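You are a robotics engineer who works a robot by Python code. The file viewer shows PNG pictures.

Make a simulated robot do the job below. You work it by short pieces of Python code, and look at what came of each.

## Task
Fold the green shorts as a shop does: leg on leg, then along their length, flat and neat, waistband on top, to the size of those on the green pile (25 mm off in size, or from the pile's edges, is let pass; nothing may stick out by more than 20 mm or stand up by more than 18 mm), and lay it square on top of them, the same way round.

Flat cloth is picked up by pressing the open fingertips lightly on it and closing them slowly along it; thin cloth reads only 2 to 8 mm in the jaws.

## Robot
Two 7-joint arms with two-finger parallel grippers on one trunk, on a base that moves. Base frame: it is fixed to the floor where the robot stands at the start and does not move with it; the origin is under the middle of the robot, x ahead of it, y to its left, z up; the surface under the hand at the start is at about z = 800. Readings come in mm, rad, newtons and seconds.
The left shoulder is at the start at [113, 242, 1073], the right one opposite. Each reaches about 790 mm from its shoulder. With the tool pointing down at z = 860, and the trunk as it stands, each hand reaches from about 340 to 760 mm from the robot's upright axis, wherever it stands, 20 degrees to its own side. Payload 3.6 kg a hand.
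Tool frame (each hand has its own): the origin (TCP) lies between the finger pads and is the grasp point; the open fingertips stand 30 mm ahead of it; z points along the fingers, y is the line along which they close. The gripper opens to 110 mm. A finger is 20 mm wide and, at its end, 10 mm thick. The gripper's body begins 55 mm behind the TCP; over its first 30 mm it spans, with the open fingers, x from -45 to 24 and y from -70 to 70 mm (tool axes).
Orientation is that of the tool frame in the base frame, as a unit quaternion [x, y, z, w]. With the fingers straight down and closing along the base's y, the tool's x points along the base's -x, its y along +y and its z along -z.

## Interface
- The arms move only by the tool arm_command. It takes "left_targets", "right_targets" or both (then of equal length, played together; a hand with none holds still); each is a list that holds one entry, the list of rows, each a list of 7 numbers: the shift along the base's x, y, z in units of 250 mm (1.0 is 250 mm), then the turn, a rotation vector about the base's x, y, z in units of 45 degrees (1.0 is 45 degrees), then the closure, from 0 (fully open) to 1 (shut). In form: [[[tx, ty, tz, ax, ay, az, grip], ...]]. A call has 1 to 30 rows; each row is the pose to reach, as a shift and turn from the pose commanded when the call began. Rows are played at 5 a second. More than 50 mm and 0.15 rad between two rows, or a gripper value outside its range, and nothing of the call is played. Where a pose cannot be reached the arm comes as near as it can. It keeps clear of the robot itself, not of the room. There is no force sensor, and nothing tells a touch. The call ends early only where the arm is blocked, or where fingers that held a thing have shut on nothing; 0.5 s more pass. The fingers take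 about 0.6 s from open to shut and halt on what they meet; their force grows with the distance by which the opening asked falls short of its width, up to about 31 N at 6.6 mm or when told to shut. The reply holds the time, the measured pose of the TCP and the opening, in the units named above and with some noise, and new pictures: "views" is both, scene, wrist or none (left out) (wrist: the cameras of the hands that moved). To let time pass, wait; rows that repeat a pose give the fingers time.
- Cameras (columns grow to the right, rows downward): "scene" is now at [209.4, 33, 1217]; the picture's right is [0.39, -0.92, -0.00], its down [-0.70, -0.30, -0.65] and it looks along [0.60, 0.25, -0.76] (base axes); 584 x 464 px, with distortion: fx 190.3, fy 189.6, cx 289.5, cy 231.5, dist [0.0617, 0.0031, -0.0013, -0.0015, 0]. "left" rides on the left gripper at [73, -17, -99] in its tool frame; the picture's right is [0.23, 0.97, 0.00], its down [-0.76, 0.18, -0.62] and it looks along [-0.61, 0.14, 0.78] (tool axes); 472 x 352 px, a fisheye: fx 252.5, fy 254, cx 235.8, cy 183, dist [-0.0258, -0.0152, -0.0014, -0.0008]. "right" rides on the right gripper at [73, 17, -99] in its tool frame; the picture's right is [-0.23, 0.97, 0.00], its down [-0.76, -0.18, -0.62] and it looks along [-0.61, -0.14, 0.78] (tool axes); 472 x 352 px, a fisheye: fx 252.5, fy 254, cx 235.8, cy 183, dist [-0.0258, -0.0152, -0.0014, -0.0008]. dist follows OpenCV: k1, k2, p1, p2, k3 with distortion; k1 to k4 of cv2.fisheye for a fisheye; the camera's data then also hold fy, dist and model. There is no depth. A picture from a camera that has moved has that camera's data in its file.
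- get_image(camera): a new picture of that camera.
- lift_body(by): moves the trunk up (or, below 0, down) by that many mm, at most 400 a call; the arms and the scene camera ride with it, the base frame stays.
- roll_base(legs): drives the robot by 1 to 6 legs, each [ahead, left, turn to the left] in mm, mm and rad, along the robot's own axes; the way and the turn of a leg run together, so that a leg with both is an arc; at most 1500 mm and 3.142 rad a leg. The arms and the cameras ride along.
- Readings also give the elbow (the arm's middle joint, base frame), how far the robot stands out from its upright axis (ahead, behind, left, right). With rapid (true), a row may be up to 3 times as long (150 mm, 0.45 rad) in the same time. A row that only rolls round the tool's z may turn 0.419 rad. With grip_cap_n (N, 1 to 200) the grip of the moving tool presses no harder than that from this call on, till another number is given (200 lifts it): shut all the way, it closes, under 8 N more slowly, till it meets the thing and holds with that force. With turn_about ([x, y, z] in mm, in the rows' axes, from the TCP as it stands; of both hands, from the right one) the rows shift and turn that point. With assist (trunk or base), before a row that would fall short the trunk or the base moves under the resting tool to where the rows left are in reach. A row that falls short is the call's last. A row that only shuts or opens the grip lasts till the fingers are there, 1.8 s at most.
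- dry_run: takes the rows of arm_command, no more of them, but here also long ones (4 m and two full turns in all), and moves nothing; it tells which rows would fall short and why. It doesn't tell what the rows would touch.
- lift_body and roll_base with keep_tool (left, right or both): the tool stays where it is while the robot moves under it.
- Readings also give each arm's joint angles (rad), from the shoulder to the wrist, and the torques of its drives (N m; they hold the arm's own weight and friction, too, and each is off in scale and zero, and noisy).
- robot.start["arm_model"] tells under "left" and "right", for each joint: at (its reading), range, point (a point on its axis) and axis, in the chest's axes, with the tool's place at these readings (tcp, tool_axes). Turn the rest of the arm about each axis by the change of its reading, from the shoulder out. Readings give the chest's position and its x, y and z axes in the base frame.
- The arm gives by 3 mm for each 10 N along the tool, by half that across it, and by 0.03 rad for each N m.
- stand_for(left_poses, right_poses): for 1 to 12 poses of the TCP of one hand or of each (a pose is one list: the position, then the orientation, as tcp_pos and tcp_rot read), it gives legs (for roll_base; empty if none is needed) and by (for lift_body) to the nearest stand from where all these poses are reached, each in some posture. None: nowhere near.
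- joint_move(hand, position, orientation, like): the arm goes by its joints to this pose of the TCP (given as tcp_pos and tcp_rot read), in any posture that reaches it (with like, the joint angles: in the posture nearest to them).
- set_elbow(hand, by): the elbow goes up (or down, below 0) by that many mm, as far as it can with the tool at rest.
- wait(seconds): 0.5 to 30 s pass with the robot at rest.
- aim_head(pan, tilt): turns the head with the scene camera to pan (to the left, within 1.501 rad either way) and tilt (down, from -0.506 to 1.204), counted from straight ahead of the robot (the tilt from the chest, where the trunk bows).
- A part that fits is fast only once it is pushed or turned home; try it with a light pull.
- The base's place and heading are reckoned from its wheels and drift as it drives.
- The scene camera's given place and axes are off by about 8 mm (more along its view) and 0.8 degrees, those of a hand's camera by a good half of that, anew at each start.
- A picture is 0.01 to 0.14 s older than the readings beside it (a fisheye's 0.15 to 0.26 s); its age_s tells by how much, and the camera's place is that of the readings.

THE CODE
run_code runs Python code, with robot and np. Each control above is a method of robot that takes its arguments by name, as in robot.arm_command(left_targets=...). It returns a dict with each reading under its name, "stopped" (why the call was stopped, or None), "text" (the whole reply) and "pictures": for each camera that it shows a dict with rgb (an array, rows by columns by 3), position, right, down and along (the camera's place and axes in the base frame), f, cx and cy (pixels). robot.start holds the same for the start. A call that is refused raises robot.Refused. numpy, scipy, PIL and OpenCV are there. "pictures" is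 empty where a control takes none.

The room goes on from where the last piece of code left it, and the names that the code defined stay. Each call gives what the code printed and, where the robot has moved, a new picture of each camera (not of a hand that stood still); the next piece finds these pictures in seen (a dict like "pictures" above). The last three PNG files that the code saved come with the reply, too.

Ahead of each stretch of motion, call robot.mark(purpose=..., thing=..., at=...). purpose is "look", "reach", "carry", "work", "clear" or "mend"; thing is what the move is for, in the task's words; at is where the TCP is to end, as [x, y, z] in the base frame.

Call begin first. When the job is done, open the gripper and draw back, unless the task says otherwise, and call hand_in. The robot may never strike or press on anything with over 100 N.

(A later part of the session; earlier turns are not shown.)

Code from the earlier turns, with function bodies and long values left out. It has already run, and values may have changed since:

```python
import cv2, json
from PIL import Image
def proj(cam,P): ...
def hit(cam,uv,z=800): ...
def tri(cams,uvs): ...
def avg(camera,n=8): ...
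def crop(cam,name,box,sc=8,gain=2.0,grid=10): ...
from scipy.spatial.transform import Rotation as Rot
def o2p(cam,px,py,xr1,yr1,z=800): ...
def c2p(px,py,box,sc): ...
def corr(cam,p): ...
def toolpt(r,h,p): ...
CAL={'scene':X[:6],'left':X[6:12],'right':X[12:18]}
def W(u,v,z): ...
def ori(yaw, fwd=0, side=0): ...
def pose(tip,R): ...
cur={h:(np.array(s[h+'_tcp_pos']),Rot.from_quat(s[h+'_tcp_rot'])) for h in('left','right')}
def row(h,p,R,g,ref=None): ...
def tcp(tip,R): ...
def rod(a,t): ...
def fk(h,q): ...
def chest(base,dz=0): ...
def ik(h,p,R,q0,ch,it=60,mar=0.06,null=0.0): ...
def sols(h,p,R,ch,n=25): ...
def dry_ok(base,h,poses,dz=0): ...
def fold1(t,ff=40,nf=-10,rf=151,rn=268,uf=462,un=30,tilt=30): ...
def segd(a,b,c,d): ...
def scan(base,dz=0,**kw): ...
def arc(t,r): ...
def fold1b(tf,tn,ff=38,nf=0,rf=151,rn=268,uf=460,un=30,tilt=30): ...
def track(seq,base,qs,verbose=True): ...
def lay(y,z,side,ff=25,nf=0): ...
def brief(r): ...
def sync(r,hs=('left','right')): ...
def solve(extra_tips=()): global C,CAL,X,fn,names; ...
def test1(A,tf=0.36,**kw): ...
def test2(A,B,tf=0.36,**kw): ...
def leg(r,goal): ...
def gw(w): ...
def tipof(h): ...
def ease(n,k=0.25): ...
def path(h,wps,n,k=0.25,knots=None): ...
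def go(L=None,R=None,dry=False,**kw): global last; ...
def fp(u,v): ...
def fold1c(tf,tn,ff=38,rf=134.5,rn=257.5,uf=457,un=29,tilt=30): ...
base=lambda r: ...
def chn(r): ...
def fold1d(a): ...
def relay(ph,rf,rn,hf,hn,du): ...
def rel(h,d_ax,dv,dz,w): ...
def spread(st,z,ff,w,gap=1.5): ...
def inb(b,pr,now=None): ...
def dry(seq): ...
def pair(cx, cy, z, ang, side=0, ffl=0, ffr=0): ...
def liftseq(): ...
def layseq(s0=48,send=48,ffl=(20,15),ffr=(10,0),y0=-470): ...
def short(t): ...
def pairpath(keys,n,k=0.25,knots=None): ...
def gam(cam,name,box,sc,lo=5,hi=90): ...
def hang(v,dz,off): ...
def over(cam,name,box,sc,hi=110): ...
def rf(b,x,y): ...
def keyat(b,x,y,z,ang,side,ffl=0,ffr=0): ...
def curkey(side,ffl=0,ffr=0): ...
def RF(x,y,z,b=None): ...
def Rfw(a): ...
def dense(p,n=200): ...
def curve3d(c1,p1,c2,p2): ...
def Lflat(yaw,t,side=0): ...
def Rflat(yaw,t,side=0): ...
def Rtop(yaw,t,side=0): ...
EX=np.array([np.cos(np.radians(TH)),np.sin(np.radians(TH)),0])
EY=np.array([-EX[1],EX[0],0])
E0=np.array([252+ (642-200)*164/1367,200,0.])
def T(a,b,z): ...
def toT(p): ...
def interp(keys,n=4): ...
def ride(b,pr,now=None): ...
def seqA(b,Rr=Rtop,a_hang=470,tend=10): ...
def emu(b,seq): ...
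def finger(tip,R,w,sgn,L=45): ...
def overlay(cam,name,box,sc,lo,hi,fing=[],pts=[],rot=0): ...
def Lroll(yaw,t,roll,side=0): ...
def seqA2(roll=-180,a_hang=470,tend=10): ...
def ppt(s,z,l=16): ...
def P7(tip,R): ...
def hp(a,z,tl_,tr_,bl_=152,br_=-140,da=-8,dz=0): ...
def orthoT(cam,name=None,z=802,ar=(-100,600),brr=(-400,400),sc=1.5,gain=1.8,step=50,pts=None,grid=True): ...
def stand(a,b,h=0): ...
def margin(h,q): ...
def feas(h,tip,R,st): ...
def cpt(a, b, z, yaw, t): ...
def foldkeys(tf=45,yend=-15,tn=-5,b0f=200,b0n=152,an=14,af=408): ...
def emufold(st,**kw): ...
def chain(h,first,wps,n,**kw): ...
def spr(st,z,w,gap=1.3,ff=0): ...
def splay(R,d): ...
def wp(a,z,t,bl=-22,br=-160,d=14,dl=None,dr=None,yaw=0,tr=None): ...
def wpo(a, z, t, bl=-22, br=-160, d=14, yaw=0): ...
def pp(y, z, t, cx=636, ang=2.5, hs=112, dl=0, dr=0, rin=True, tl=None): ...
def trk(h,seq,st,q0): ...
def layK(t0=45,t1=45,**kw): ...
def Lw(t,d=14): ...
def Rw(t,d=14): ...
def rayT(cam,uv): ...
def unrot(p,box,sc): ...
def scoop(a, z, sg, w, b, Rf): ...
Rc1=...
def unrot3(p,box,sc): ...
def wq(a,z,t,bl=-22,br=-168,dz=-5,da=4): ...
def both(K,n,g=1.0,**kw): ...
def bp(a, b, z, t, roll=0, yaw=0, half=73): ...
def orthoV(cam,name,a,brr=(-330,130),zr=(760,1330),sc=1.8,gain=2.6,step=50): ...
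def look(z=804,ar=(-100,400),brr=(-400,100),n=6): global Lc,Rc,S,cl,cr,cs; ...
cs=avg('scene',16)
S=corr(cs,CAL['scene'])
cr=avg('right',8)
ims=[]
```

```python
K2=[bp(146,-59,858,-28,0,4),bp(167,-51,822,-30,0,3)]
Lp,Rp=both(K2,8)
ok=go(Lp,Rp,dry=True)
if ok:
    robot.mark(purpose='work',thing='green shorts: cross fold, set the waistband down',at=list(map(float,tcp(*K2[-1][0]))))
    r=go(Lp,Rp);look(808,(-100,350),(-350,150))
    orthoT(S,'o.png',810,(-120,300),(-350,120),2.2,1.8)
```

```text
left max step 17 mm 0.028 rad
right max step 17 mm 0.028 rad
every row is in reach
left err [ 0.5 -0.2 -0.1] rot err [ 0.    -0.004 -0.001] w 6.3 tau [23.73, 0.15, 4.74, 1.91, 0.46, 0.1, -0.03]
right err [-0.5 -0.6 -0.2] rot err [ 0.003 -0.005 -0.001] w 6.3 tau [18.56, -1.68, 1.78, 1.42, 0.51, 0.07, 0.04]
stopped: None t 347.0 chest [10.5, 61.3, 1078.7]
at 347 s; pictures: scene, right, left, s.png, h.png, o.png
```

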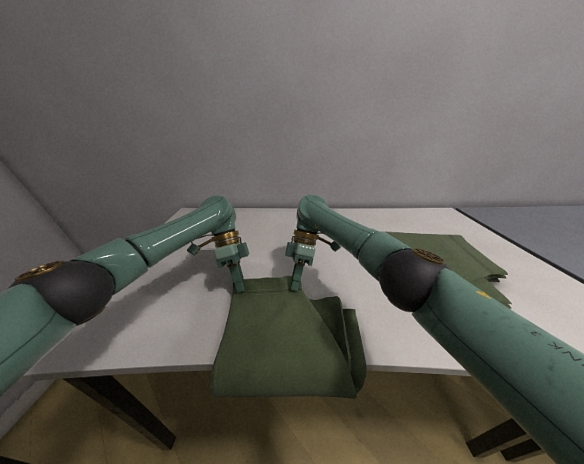

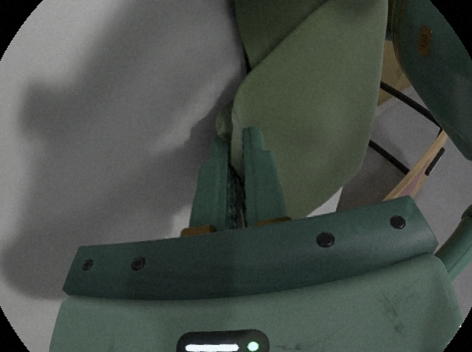

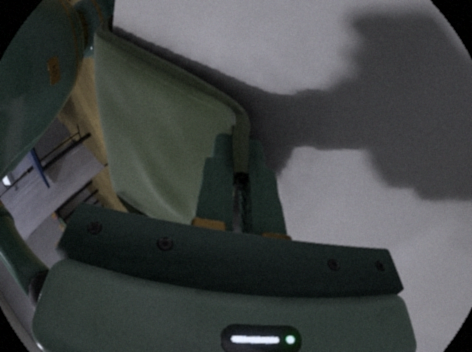

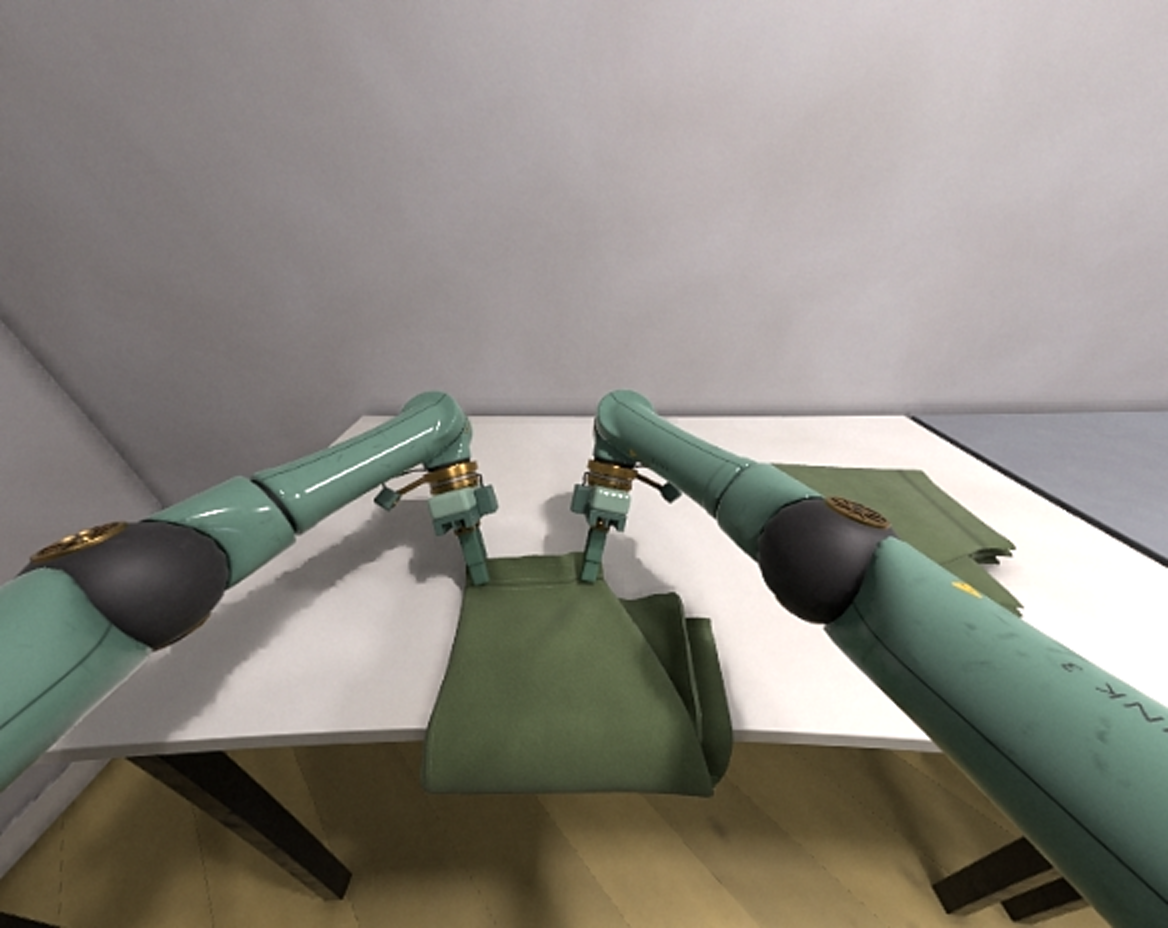

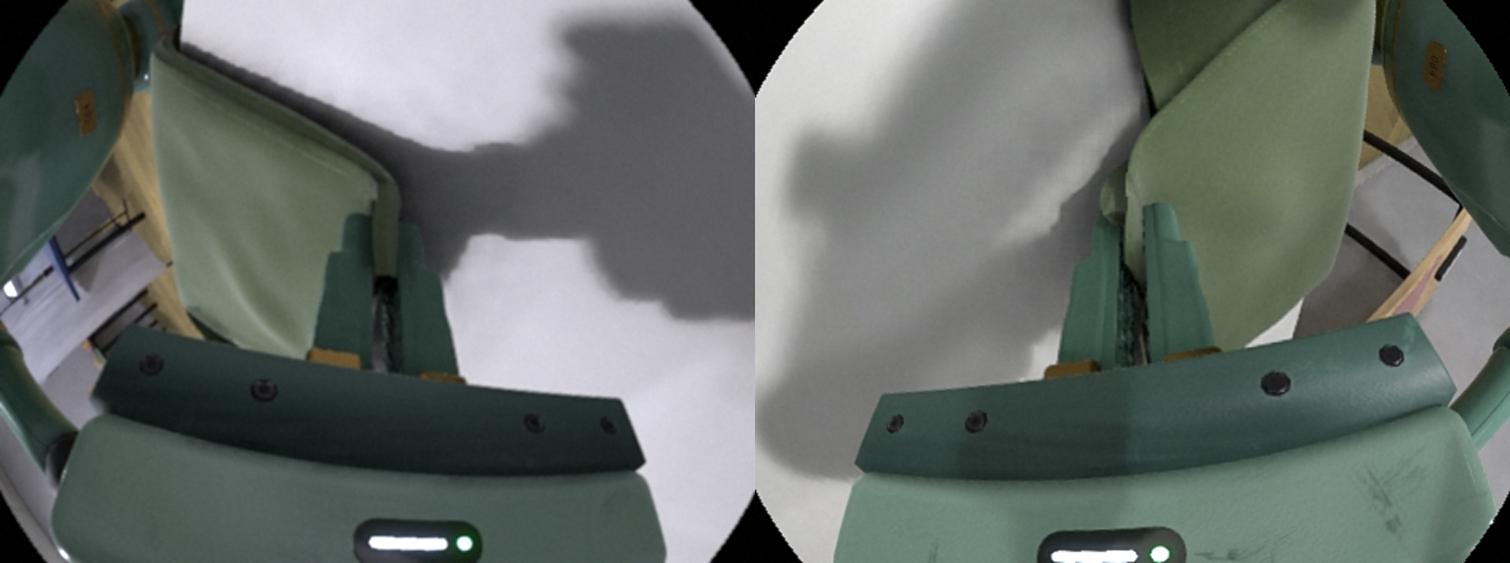

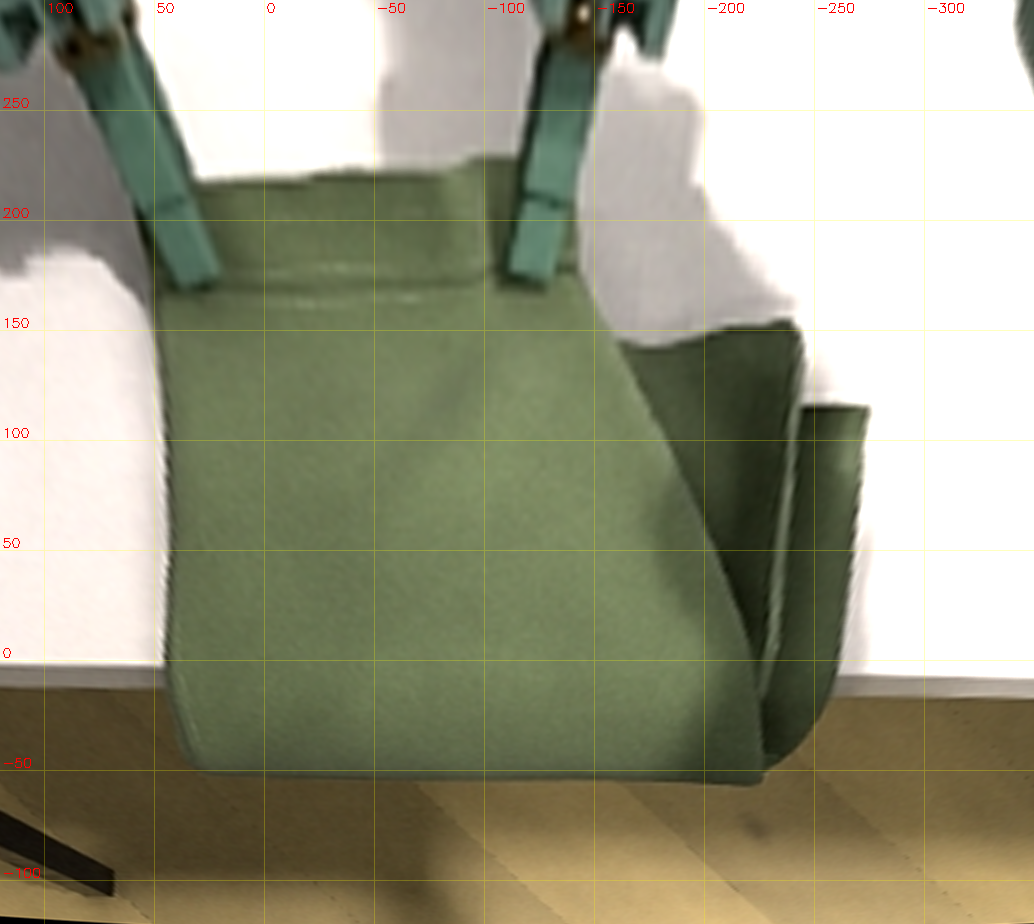

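```python
p0=tipof('right');R0=cur['right'][1];ax=R0.apply([0,0,1.])
W=[(p0-ax*8+np.array([0,0,3])+3*EX,R0,gw(26)),(p0-ax*48+12*EX,R0,gw(30)),(T(150,-185,895),Rw(-15),gw(30)),(T(55,-222,880),Rw(0),gw(30))]
Rp=path('right',W,15,knots=[0.25,0.48,0.74,1])
if go(None,Rp,dry=True):
    robot.mark(purpose='reach',thing='green shorts: curled edge of the upper leg',at=list(map(float,tcp(*W[-1][:2]))))
    r=go(None,Rp);look(808,(-100,300),(-350,100))
    orthoT(S,'o.png',810,(-120,300),(-350,120),2.2,1.8)
    gam(cr,'h.png',(0,0,472,230),3.2,3,130)
```

```text
right max step 31 mm 0.526 rad
right hand would fall short: row 6, 7, 8, 9, 10, 11, 12, 13, 14, 15 (row 6: the arm is stretched; short by 19.0 mm and 0.0 rad; another posture of the arm reaches the last pose; with assist the robot looks for a place from which the rows are in reach)
at 347 s; pictures: scene
```

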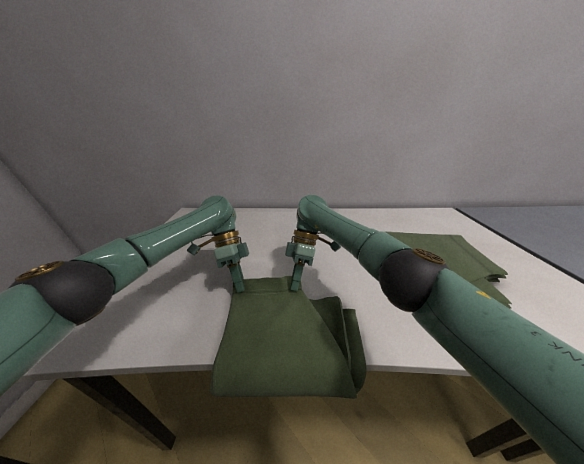

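```python
R0=Rot.from_quat([0,1,0,0])
chk=bp(167,-51,822,-30,0,3)
e=[(chk[i][1]*cur[h][1].inv()).magnitude() for i,h in enumerate(('left','right'))];print(e)
_p=tipof('right');_R=cur['right'][1];_ax=_R.apply([0,0,1.])
_W=[(_p-_ax*8+np.array([0,0,3])+2*EX,_R,gw(26)),(_p-_ax*42+8*EX+np.array([0,0,6]),Rot.from_euler('z',2,degrees=True)*Rw(-24),gw(30)),(T(150,-185,893),Rw(-12),gw(30)),(T(55,-222,880),Rw(0),gw(30))]
Rp=path('right',_W,15,knots=[0.25,0.48,0.74,1])
if max(e)<1e-3 and go(None,Rp,dry=True):
    robot.mark(purpose='reach',thing='green shorts: curled edge of the upper leg',at=list(map(float,tcp(*_W[-1][:2]))))
    r=go(None,Rp);look(808,(-100,300),(-350,100))
    orthoT(S,'o.png',810,(-120,300),(-350,120),2.2,1.8)
    gam(cr,'h.png',(0,0,472,230),3.2,3,130)
```

```text
[2.0630814761166825e-16, 1.2412670766236366e-16]
right max step 32 mm 0.066 rad
every row is in reach
right err [-0.1 -0.3  0.4] rot err [ 0.    -0.007  0.004] w 29.6 tau [12.21, -1.04, 5.52, 0.06, 0.2, 0.04, 0.01]
stopped: None t 350.8 chest [11.1, 61.3, 1078.0]
at 351 s; pictures: scene, right, s.png, o.png, h.png
```

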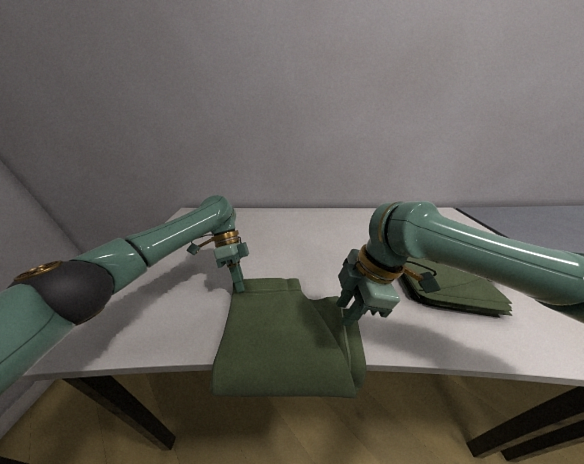

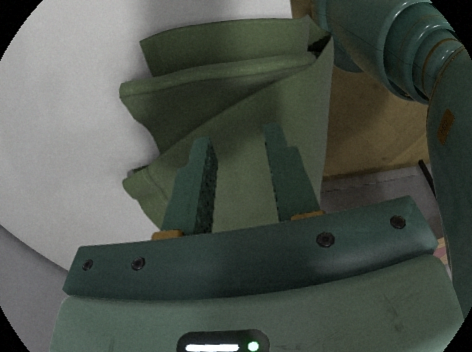

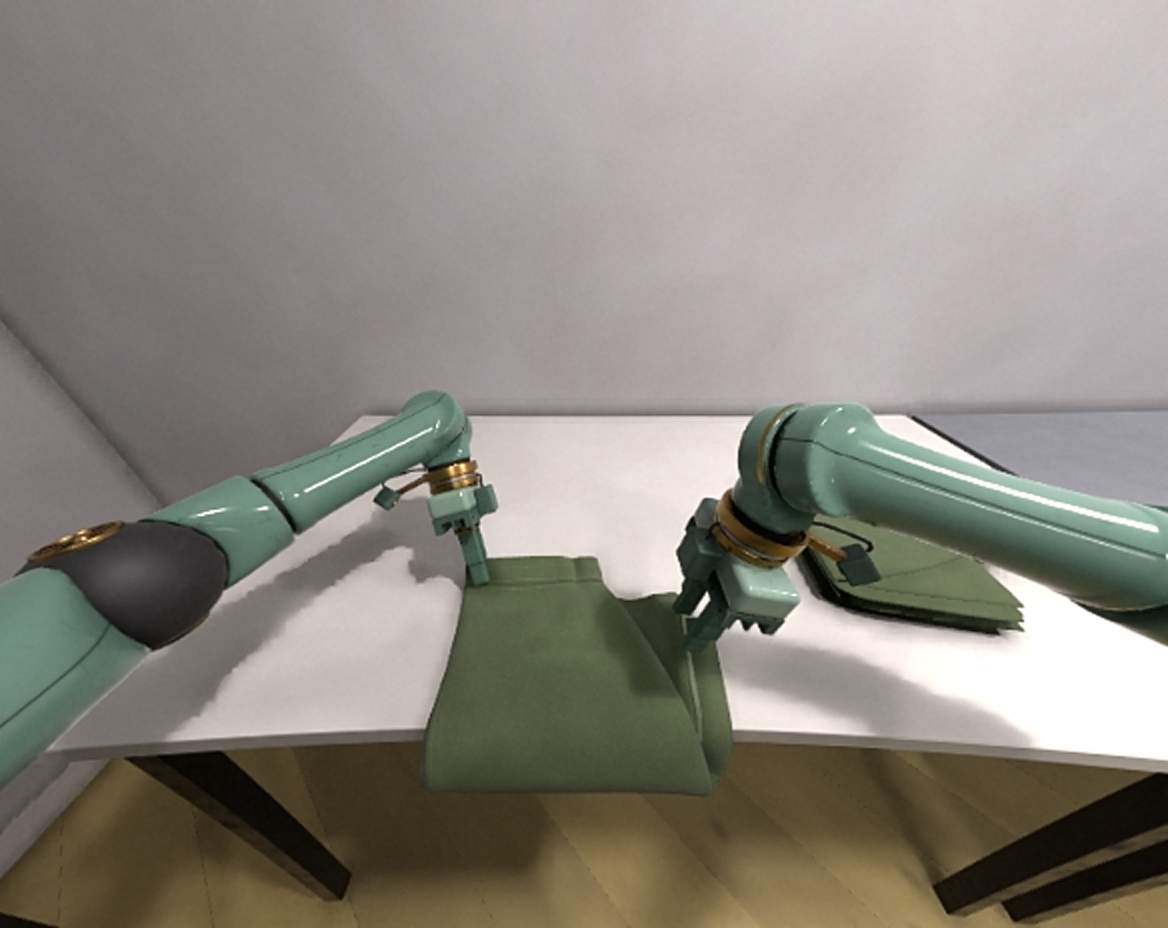

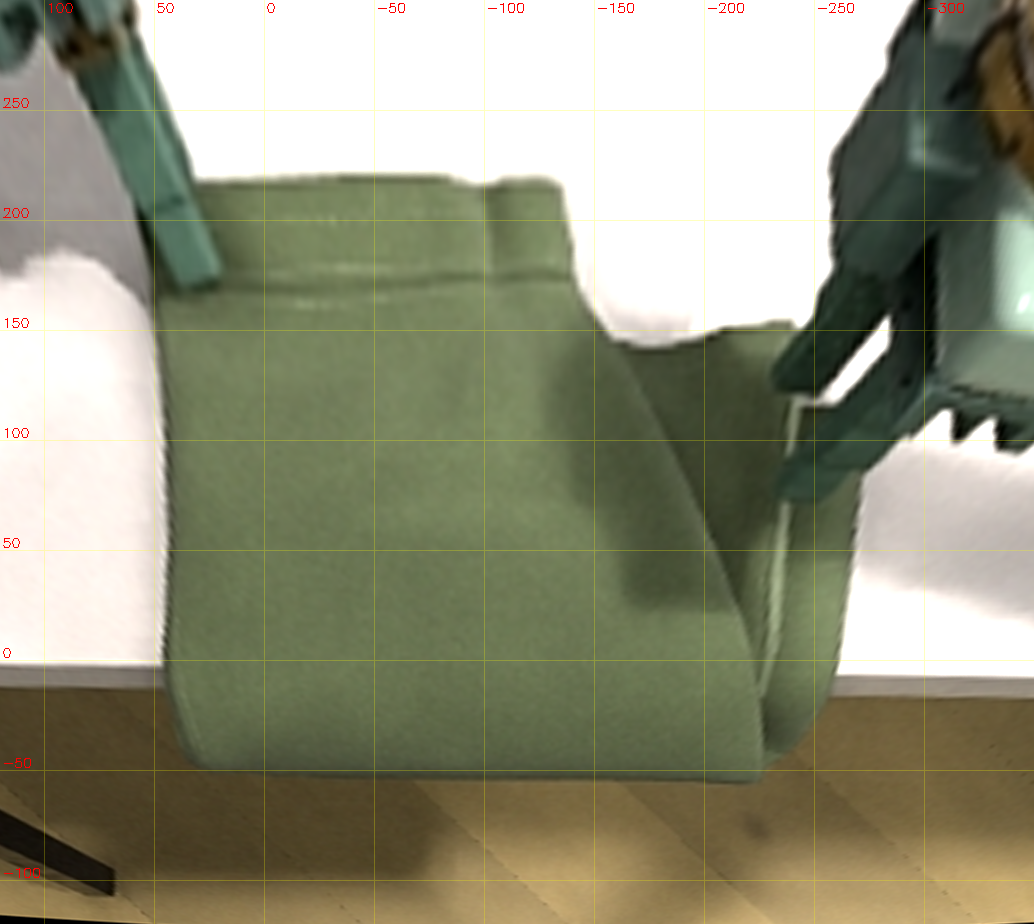

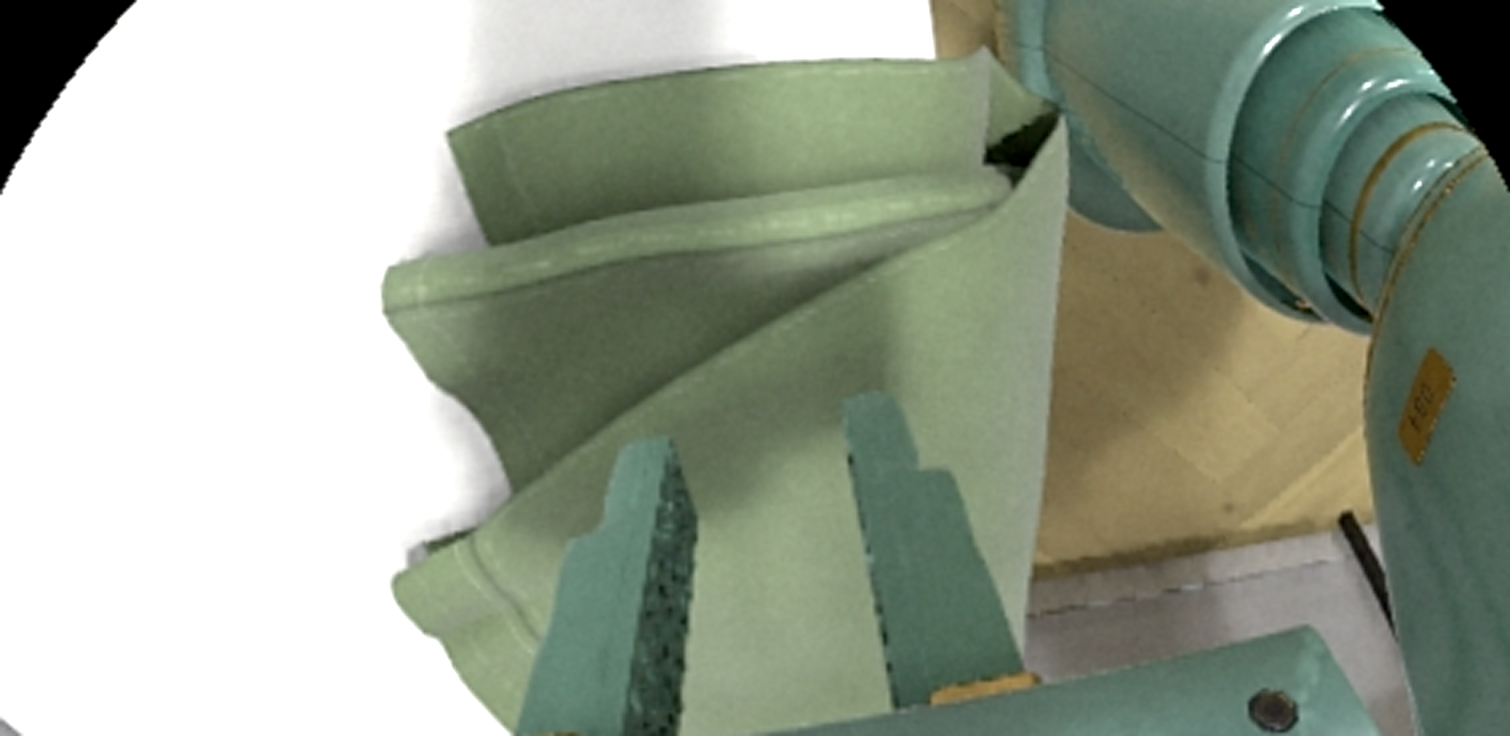

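```python
cs=avg('scene',12);S=corr(cs,CAL['scene']);cr=avg('right',12);Rc=corr(cr,CAL['right'])
for nm,us,ur in[('A corner',(338.1,296.4),(120.0,97)),('B corner',(355,309),(139.7,40.6)),('B step',(364.5,381),(307.5,14.7)),('loop apex',(356,397),(331,34)),('band corner',(297.8,278.8),(122.2,181)),('band seam',(300.5,290),(146.5,167))]:
    p,e=tri([S,Rc],[us,ur]);print(nm,toT(p).round(0),np.round(e,1))
print(toT(Rc['position']))
orthoT(Rc,'o.png',808,(-90,260),(-320,-60),3.5,1.8,step=25)
gam(cr,'b.png',(250,0,360,100),10,3,130)
```

```text
A corner [ 152. -242.  810.] [0.4 0.4]
B corner [ 118. -280.  801.] [1.9 1.9]
B step [ -20. -261.  770.] [0.7 0.7]
loop apex [ -43. -238.  765.] [0.9 0.9]
band corner [ 216. -134.  807.] [1.6 1.6]
band seam [ 179. -141.  800.] [2.4 2.4]
[  40.133 -325.411  988.466]
at 351 s; pictures: o.png, b.png
```

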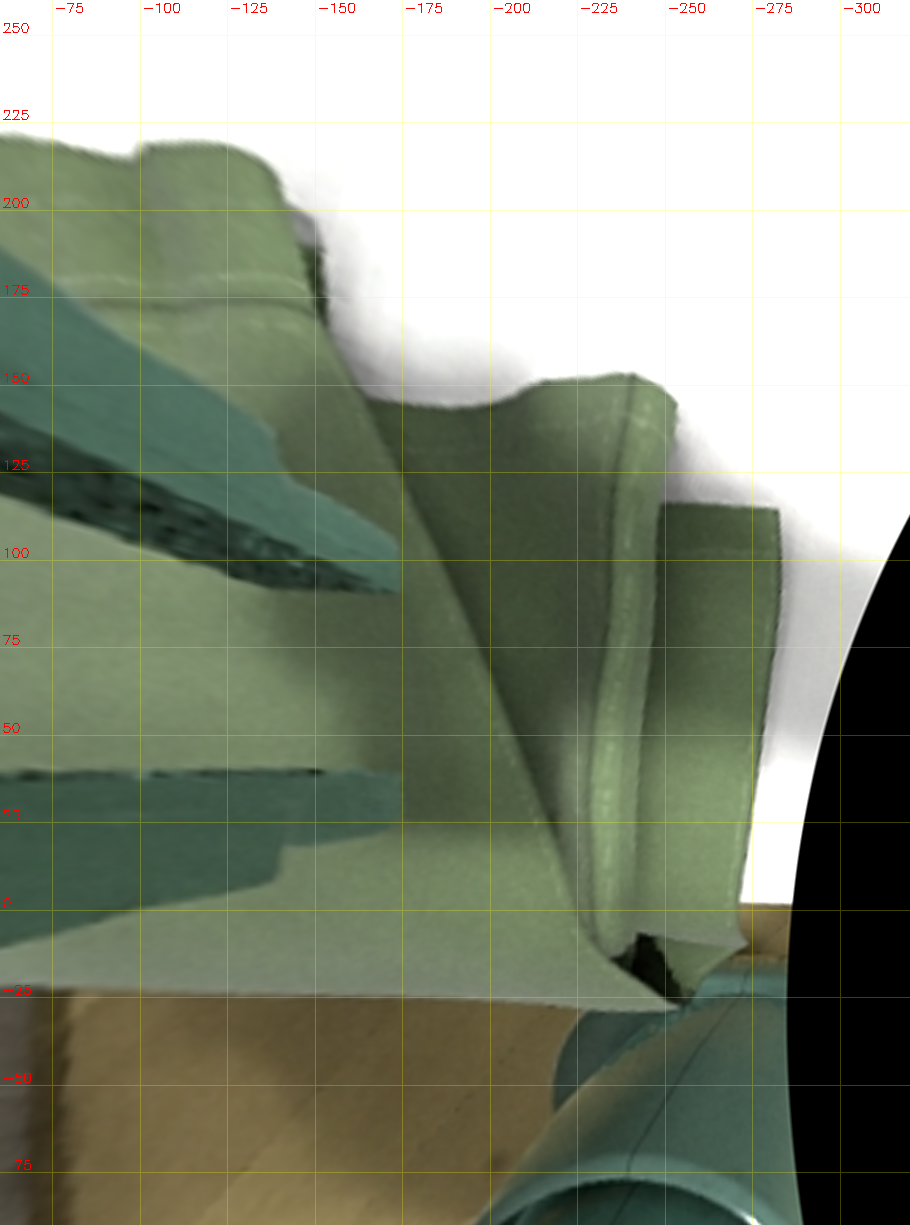

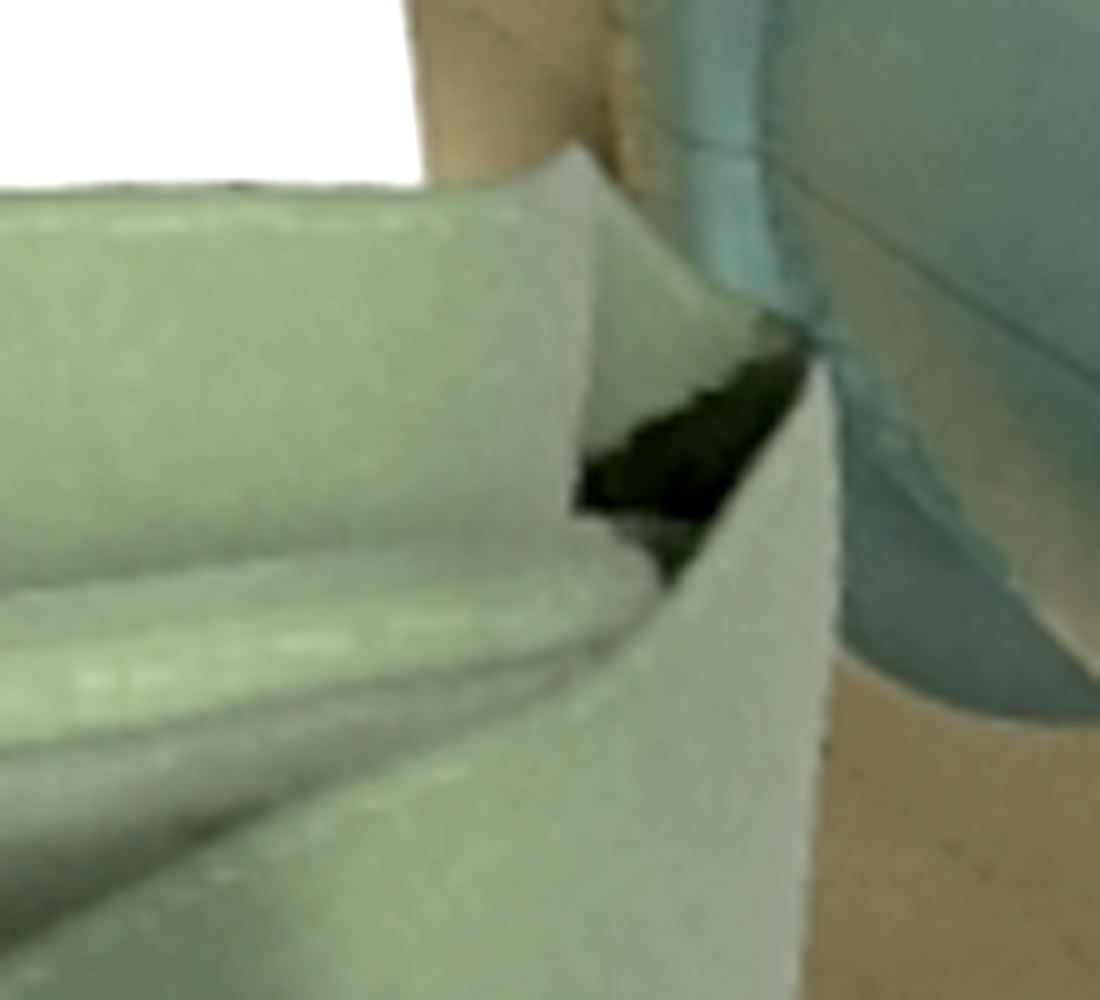

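```python
RcA=Rc
_W=[(T(77.5,-214,823),Rw(0),gw(55))]
Rp=path('right',_W,6)
if go(None,Rp,dry=True):
    robot.mark(purpose='mend',thing='green shorts: brush out the folded-back edge of the upper leg',at=list(map(float,tcp(*_W[-1][:2]))))
    r=go(None,Rp);look(808,(-100,300),(-350,100),10)
    gam(cr,'h.png',(0,0,472,230),3.2,3,130)
    Image.fromarray(np.hstack([orthoT(c,None,802,(-60,200),(-320,-140),3.5,1.8,step=25) for c in(RcA,Rc)])).save('o.png')
    gam(cs,'s.png',(290,260,400,410),7,5,130)
```

```text
right max step 12 mm 0.000 rad
every row is in reach
right err [-0.4 -0.5 -0.5] rot err [-0.003 -0.004  0.001] w 56.0 tau [12.28, -0.54, 6.06, 1.3, 0.22, 0.05, -0.02]
stopped: None t 352.7 chest [11.1, 61.2, 1078.0]
at 353 s; pictures: scene, right, h.png, o.png, s.png
```

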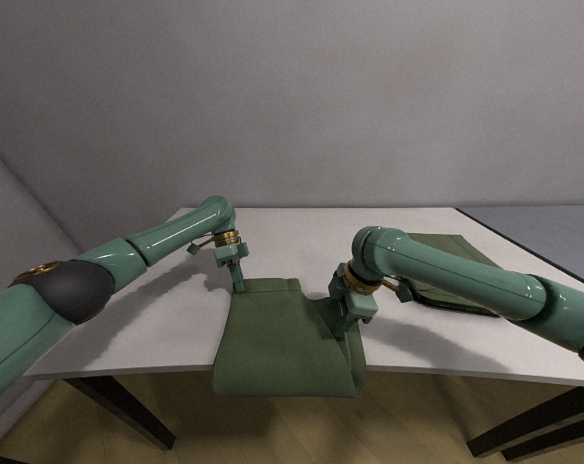

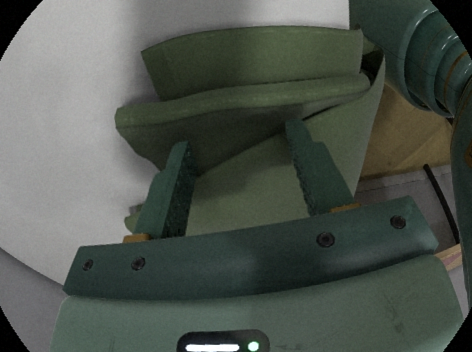

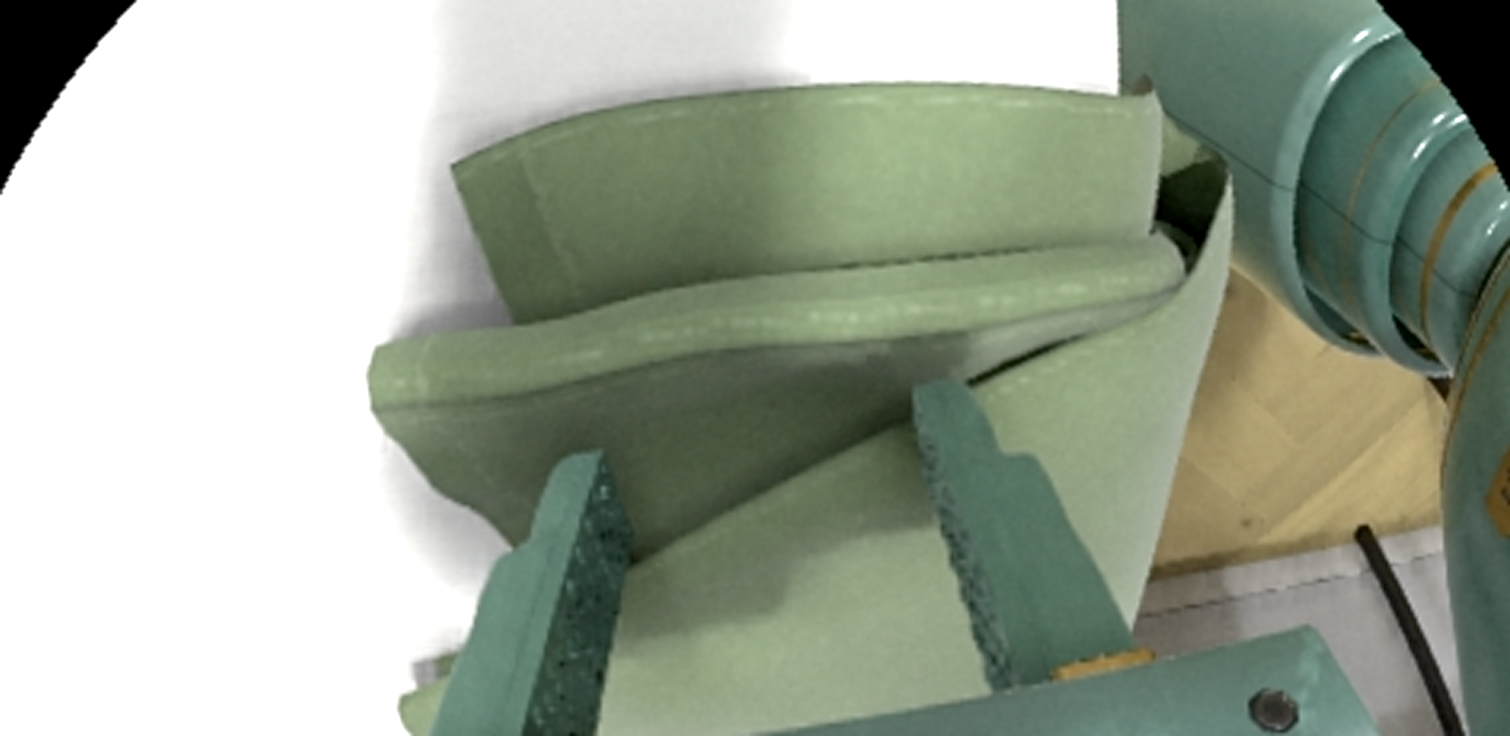

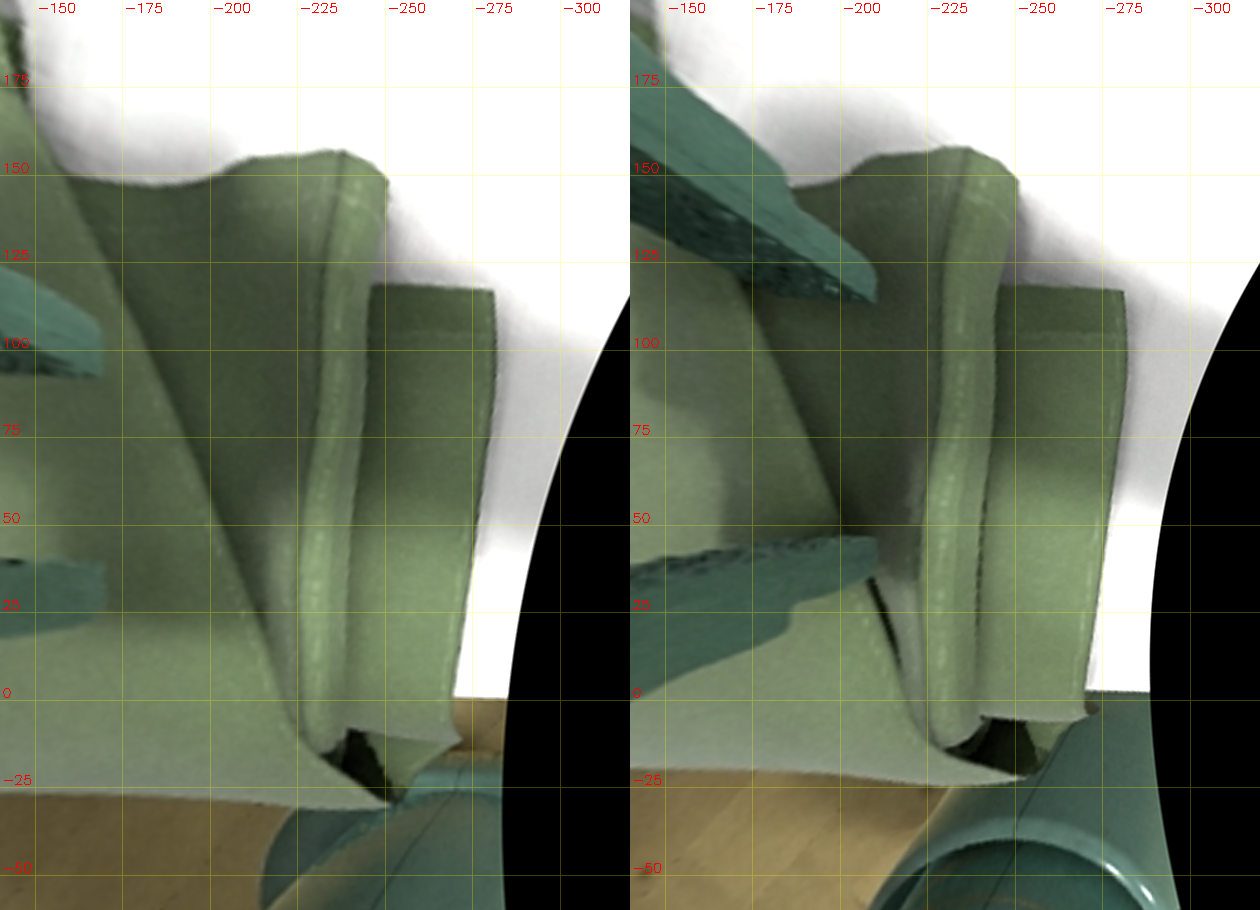

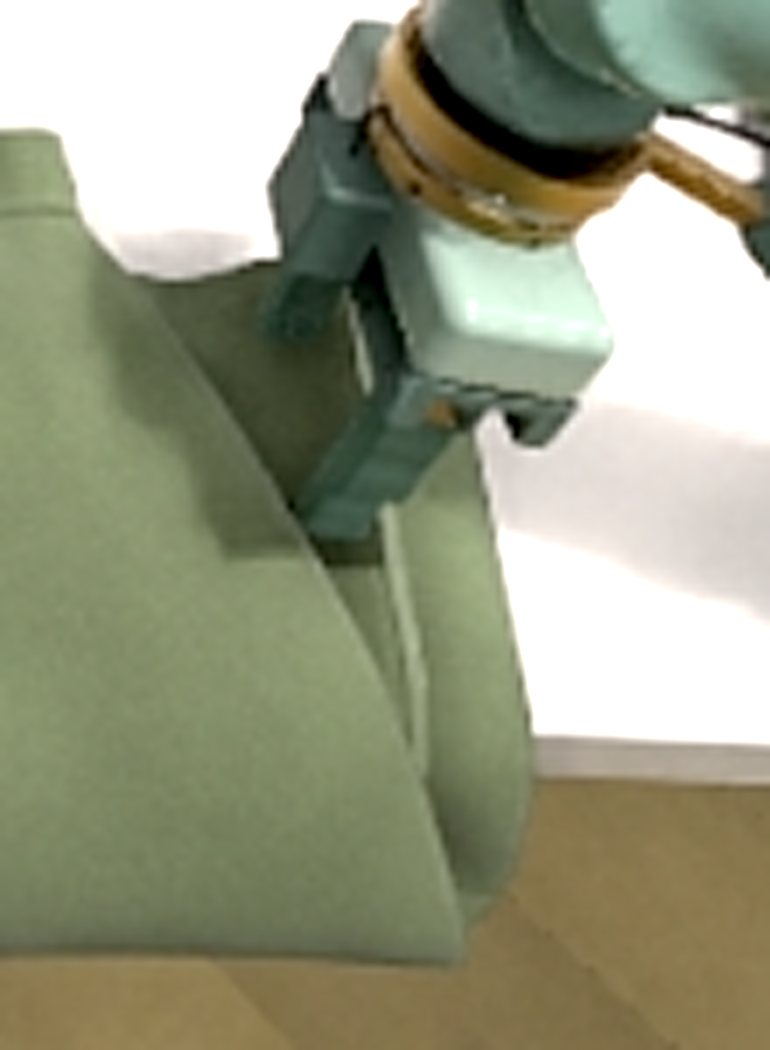

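```python
def patch(cam,a0,b0,z,ha,hb,st=0.5):
    A_,B_=np.meshgrid(np.arange(-ha,ha+.1,st)+a0,np.arange(-hb,hb+.1,st)+b0,indexing='ij')
    P_=E0+A_[...,None]*EX+B_[...,None]*EY+np.array([0,0,z]);uv=proj(cam,P_).astype(np.float32)
    return cv2.remap(cam['f32'].mean(2),uv[...,0],uv[...,1],cv2.INTER_CUBIC)
def sweepz(c1,c2,a0,b0,z0,ha=8,hb=5,zs=np.arange(785,835,0.5)):
    # (a0,b0,z0): a point on c1's ray; finds its height by matching in c2
    o=c1['position'];q=T(a0,b0,z0);best=[]
    for z in zs:
        p=toT(o+(q-o)*(z-o[2])/(z0-o[2]));u=patch(c1,p[0],p[1],z,ha,hb);v_=patch(c2,p[0],p[1],z,ha,hb)
        u=u-u.mean();v_=v_-v_.mean();best.append(((u*v_).sum()/np.sqrt((u*u).sum()*(v_*v_).sum()+1e-9),p))
    b=max(best,key=lambda t:t[0]);return b[1].round(1),round(float(b[0]),3)
for nm,a0,b0 in[('Bcorner',116,-280),('Bedge',60,-277),('Bhem',118,-262),('seam',140,-235),('seam',100,-232),('seam',60,-227),('seam',20,-225),('seam',0,-225),('ridge foot',60,-242),('top edge',80,-190),('top edge',15,-217),('Ahem',148,-195),('Acorner',156,-236)]:
    print(nm,sweepz(RcA,Rc,a0,b0,802))
```

```text
Bcorner (array([ 117.4, -279.1,  798.5]), 0.986)
Bedge (array([  61.2, -274.1,  791. ]), 0.948)
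Bhem (array([ 120.3, -260.1,  796.5]), 0.99)
seam (array([ 131.7, -242.5,  817.5]), 0.933)
seam (array([  95.3, -239.3,  816.5]), 0.98)
seam (array([  58.6, -234.1,  815.5]), 0.8)
seam (array([  20.9, -229.6,  810.5]), 0.82)
seam (array([   1.2, -228. ,  807.5]), 0.913)
ridge foot (array([  59.5, -244. ,  806.5]), 0.891)
top edge (array([  78.4, -195.4,  809.5]), 0.98)
top edge (array([  15.9, -221.1,  809. ]), 0.842)
Ahem (array([ 149.4, -193.3,  799.5]), 0.996)
Acorner (array([ 150.4, -240.3,  811. ]), 0.993)
at 353 s; pictures: none, as the robot has not moved
```

```python
_W=[(T(77.5,-218,809),Rw(0),gw(55)),(T(77.5,-245,807),Rw(0),gw(55)),(T(77.5,-272,806.5),Rw(0),gw(55)),(T(77.5,-284,826),Rw(0),gw(55))]
Rp=path('right',_W,13,knots=[0.25,0.52,0.78,1])
if go(None,Rp,dry=True):
    robot.mark(purpose='mend',thing='green shorts: brush out the folded-back edge of the upper leg',at=list(map(float,tcp(*_W[-1][:2]))))
    r=go(None,Rp);look(808,(-100,300),(-350,100),10)
    gam(cr,'h.png',(0,0,472,230),3.2,3,130)
    orthoT(S,'o.png',806,(-120,300),(-350,120),2.2,1.8)
    gam(cs,'s.png',(290,260,400,410),7,5,130)
```

```text
right max step 11 mm 0.000 rad
every row is in reach
right err [ 0.1 -0.7  0.3] rot err [ 0.003 -0.     0.002] w 56.0 tau [11.9, 0.5, 5.35, 1.05, 0.3, -0.11, 0.08]
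stopped: None t 355.6 chest [11.0, 61.2, 1078.2]
at 356 s; pictures: scene, right, h.png, o.png, s.png
```

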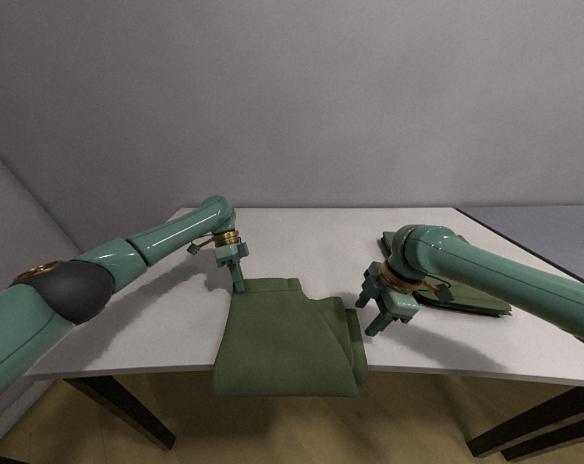

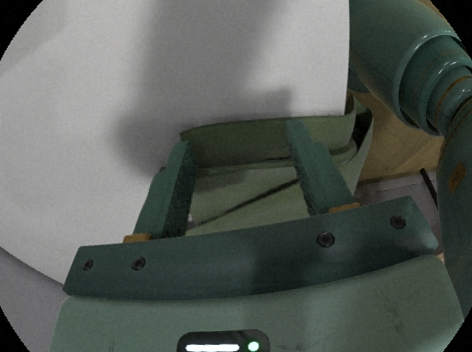

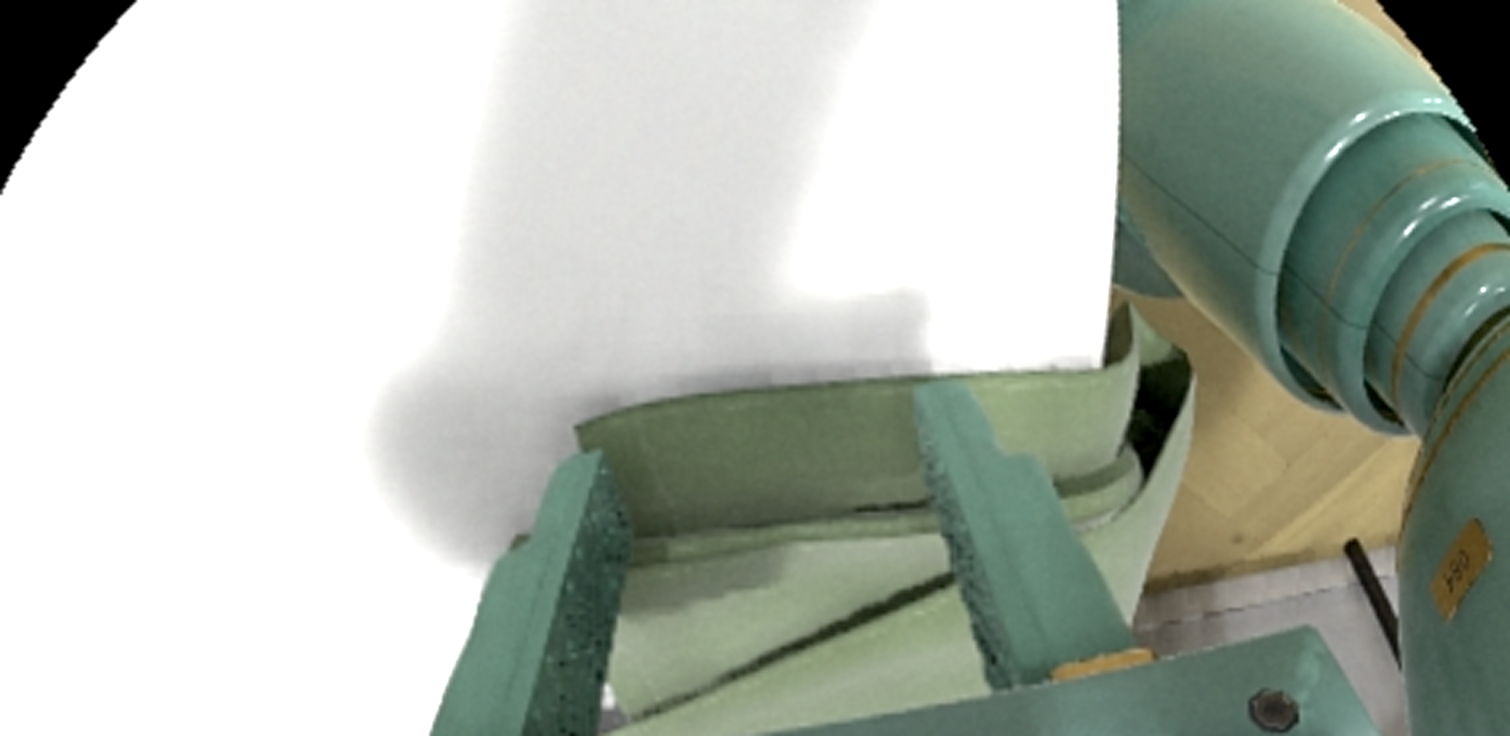

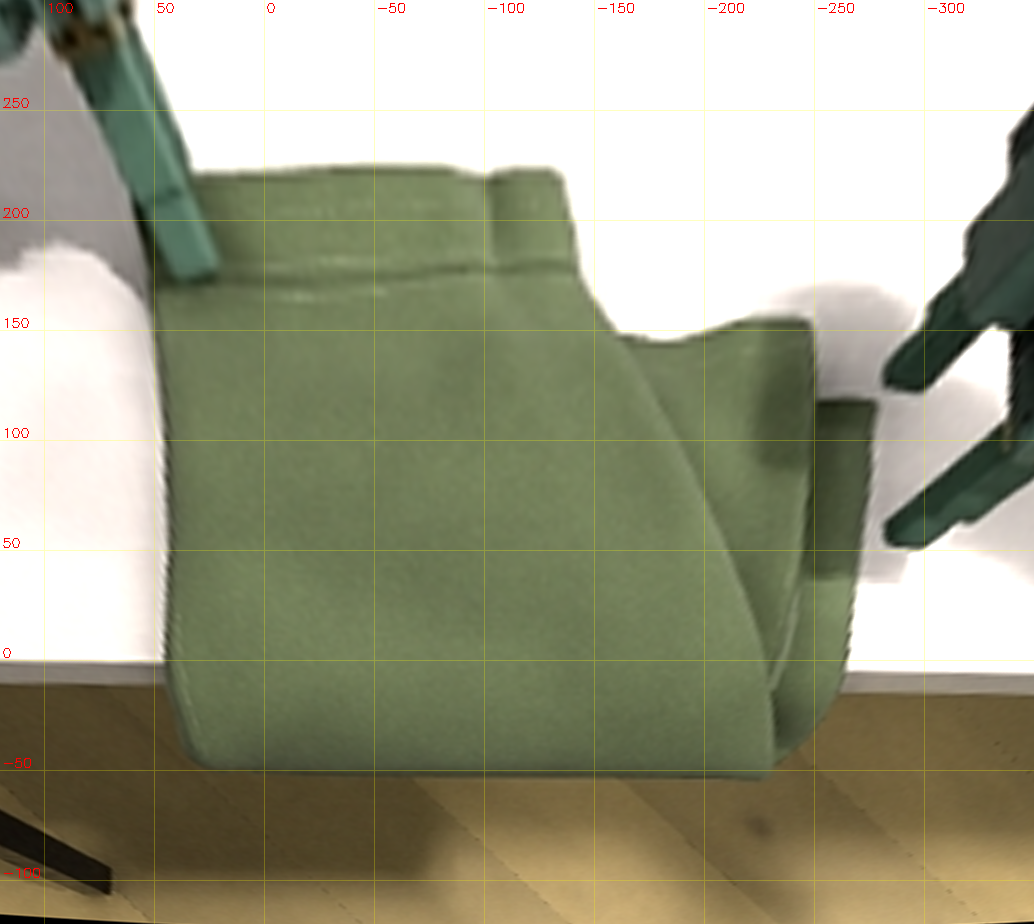

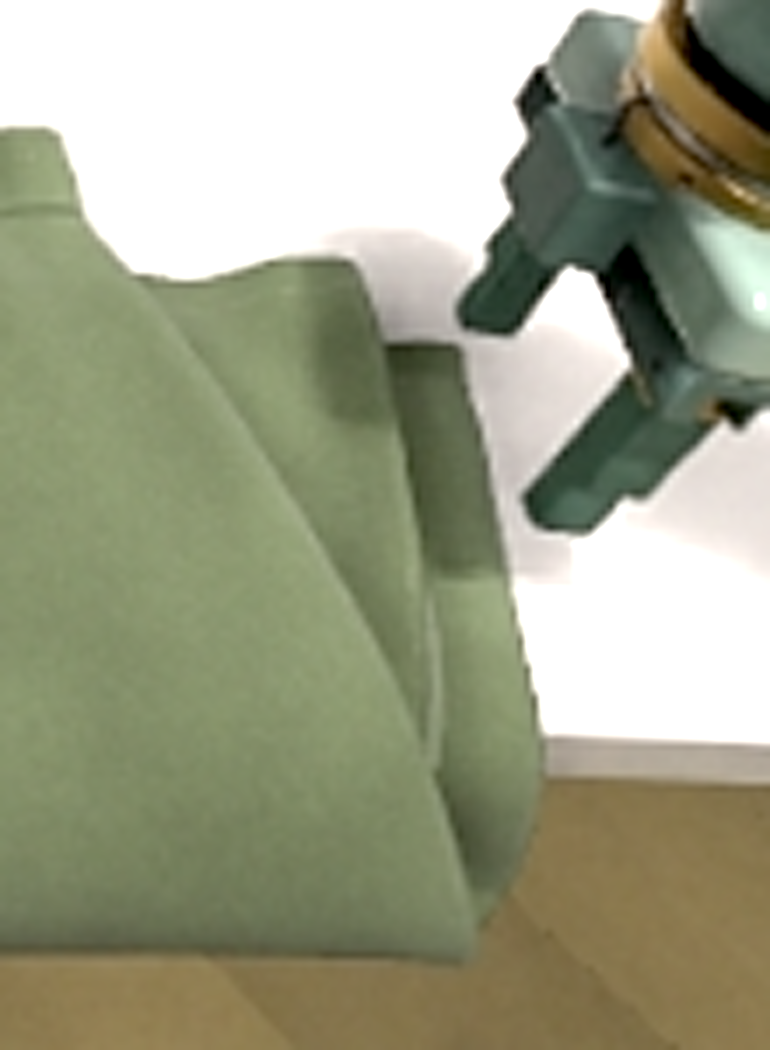

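```python
Image.fromarray(np.hstack([orthoT(c,None,802,(-70,200),(-320,-140),3.5,1.8,step=25) for c in(S,Rc)])).save('o.png')
gam(cr,'b.png',(170,80,390,235),6,3,120)
print(toT(Rc['position']),toT(S['position']))
```

```text
[  63.153 -388.003  934.251] [-183.398 -106.525 1250.854]
at 356 s; pictures: o.png, b.png
```

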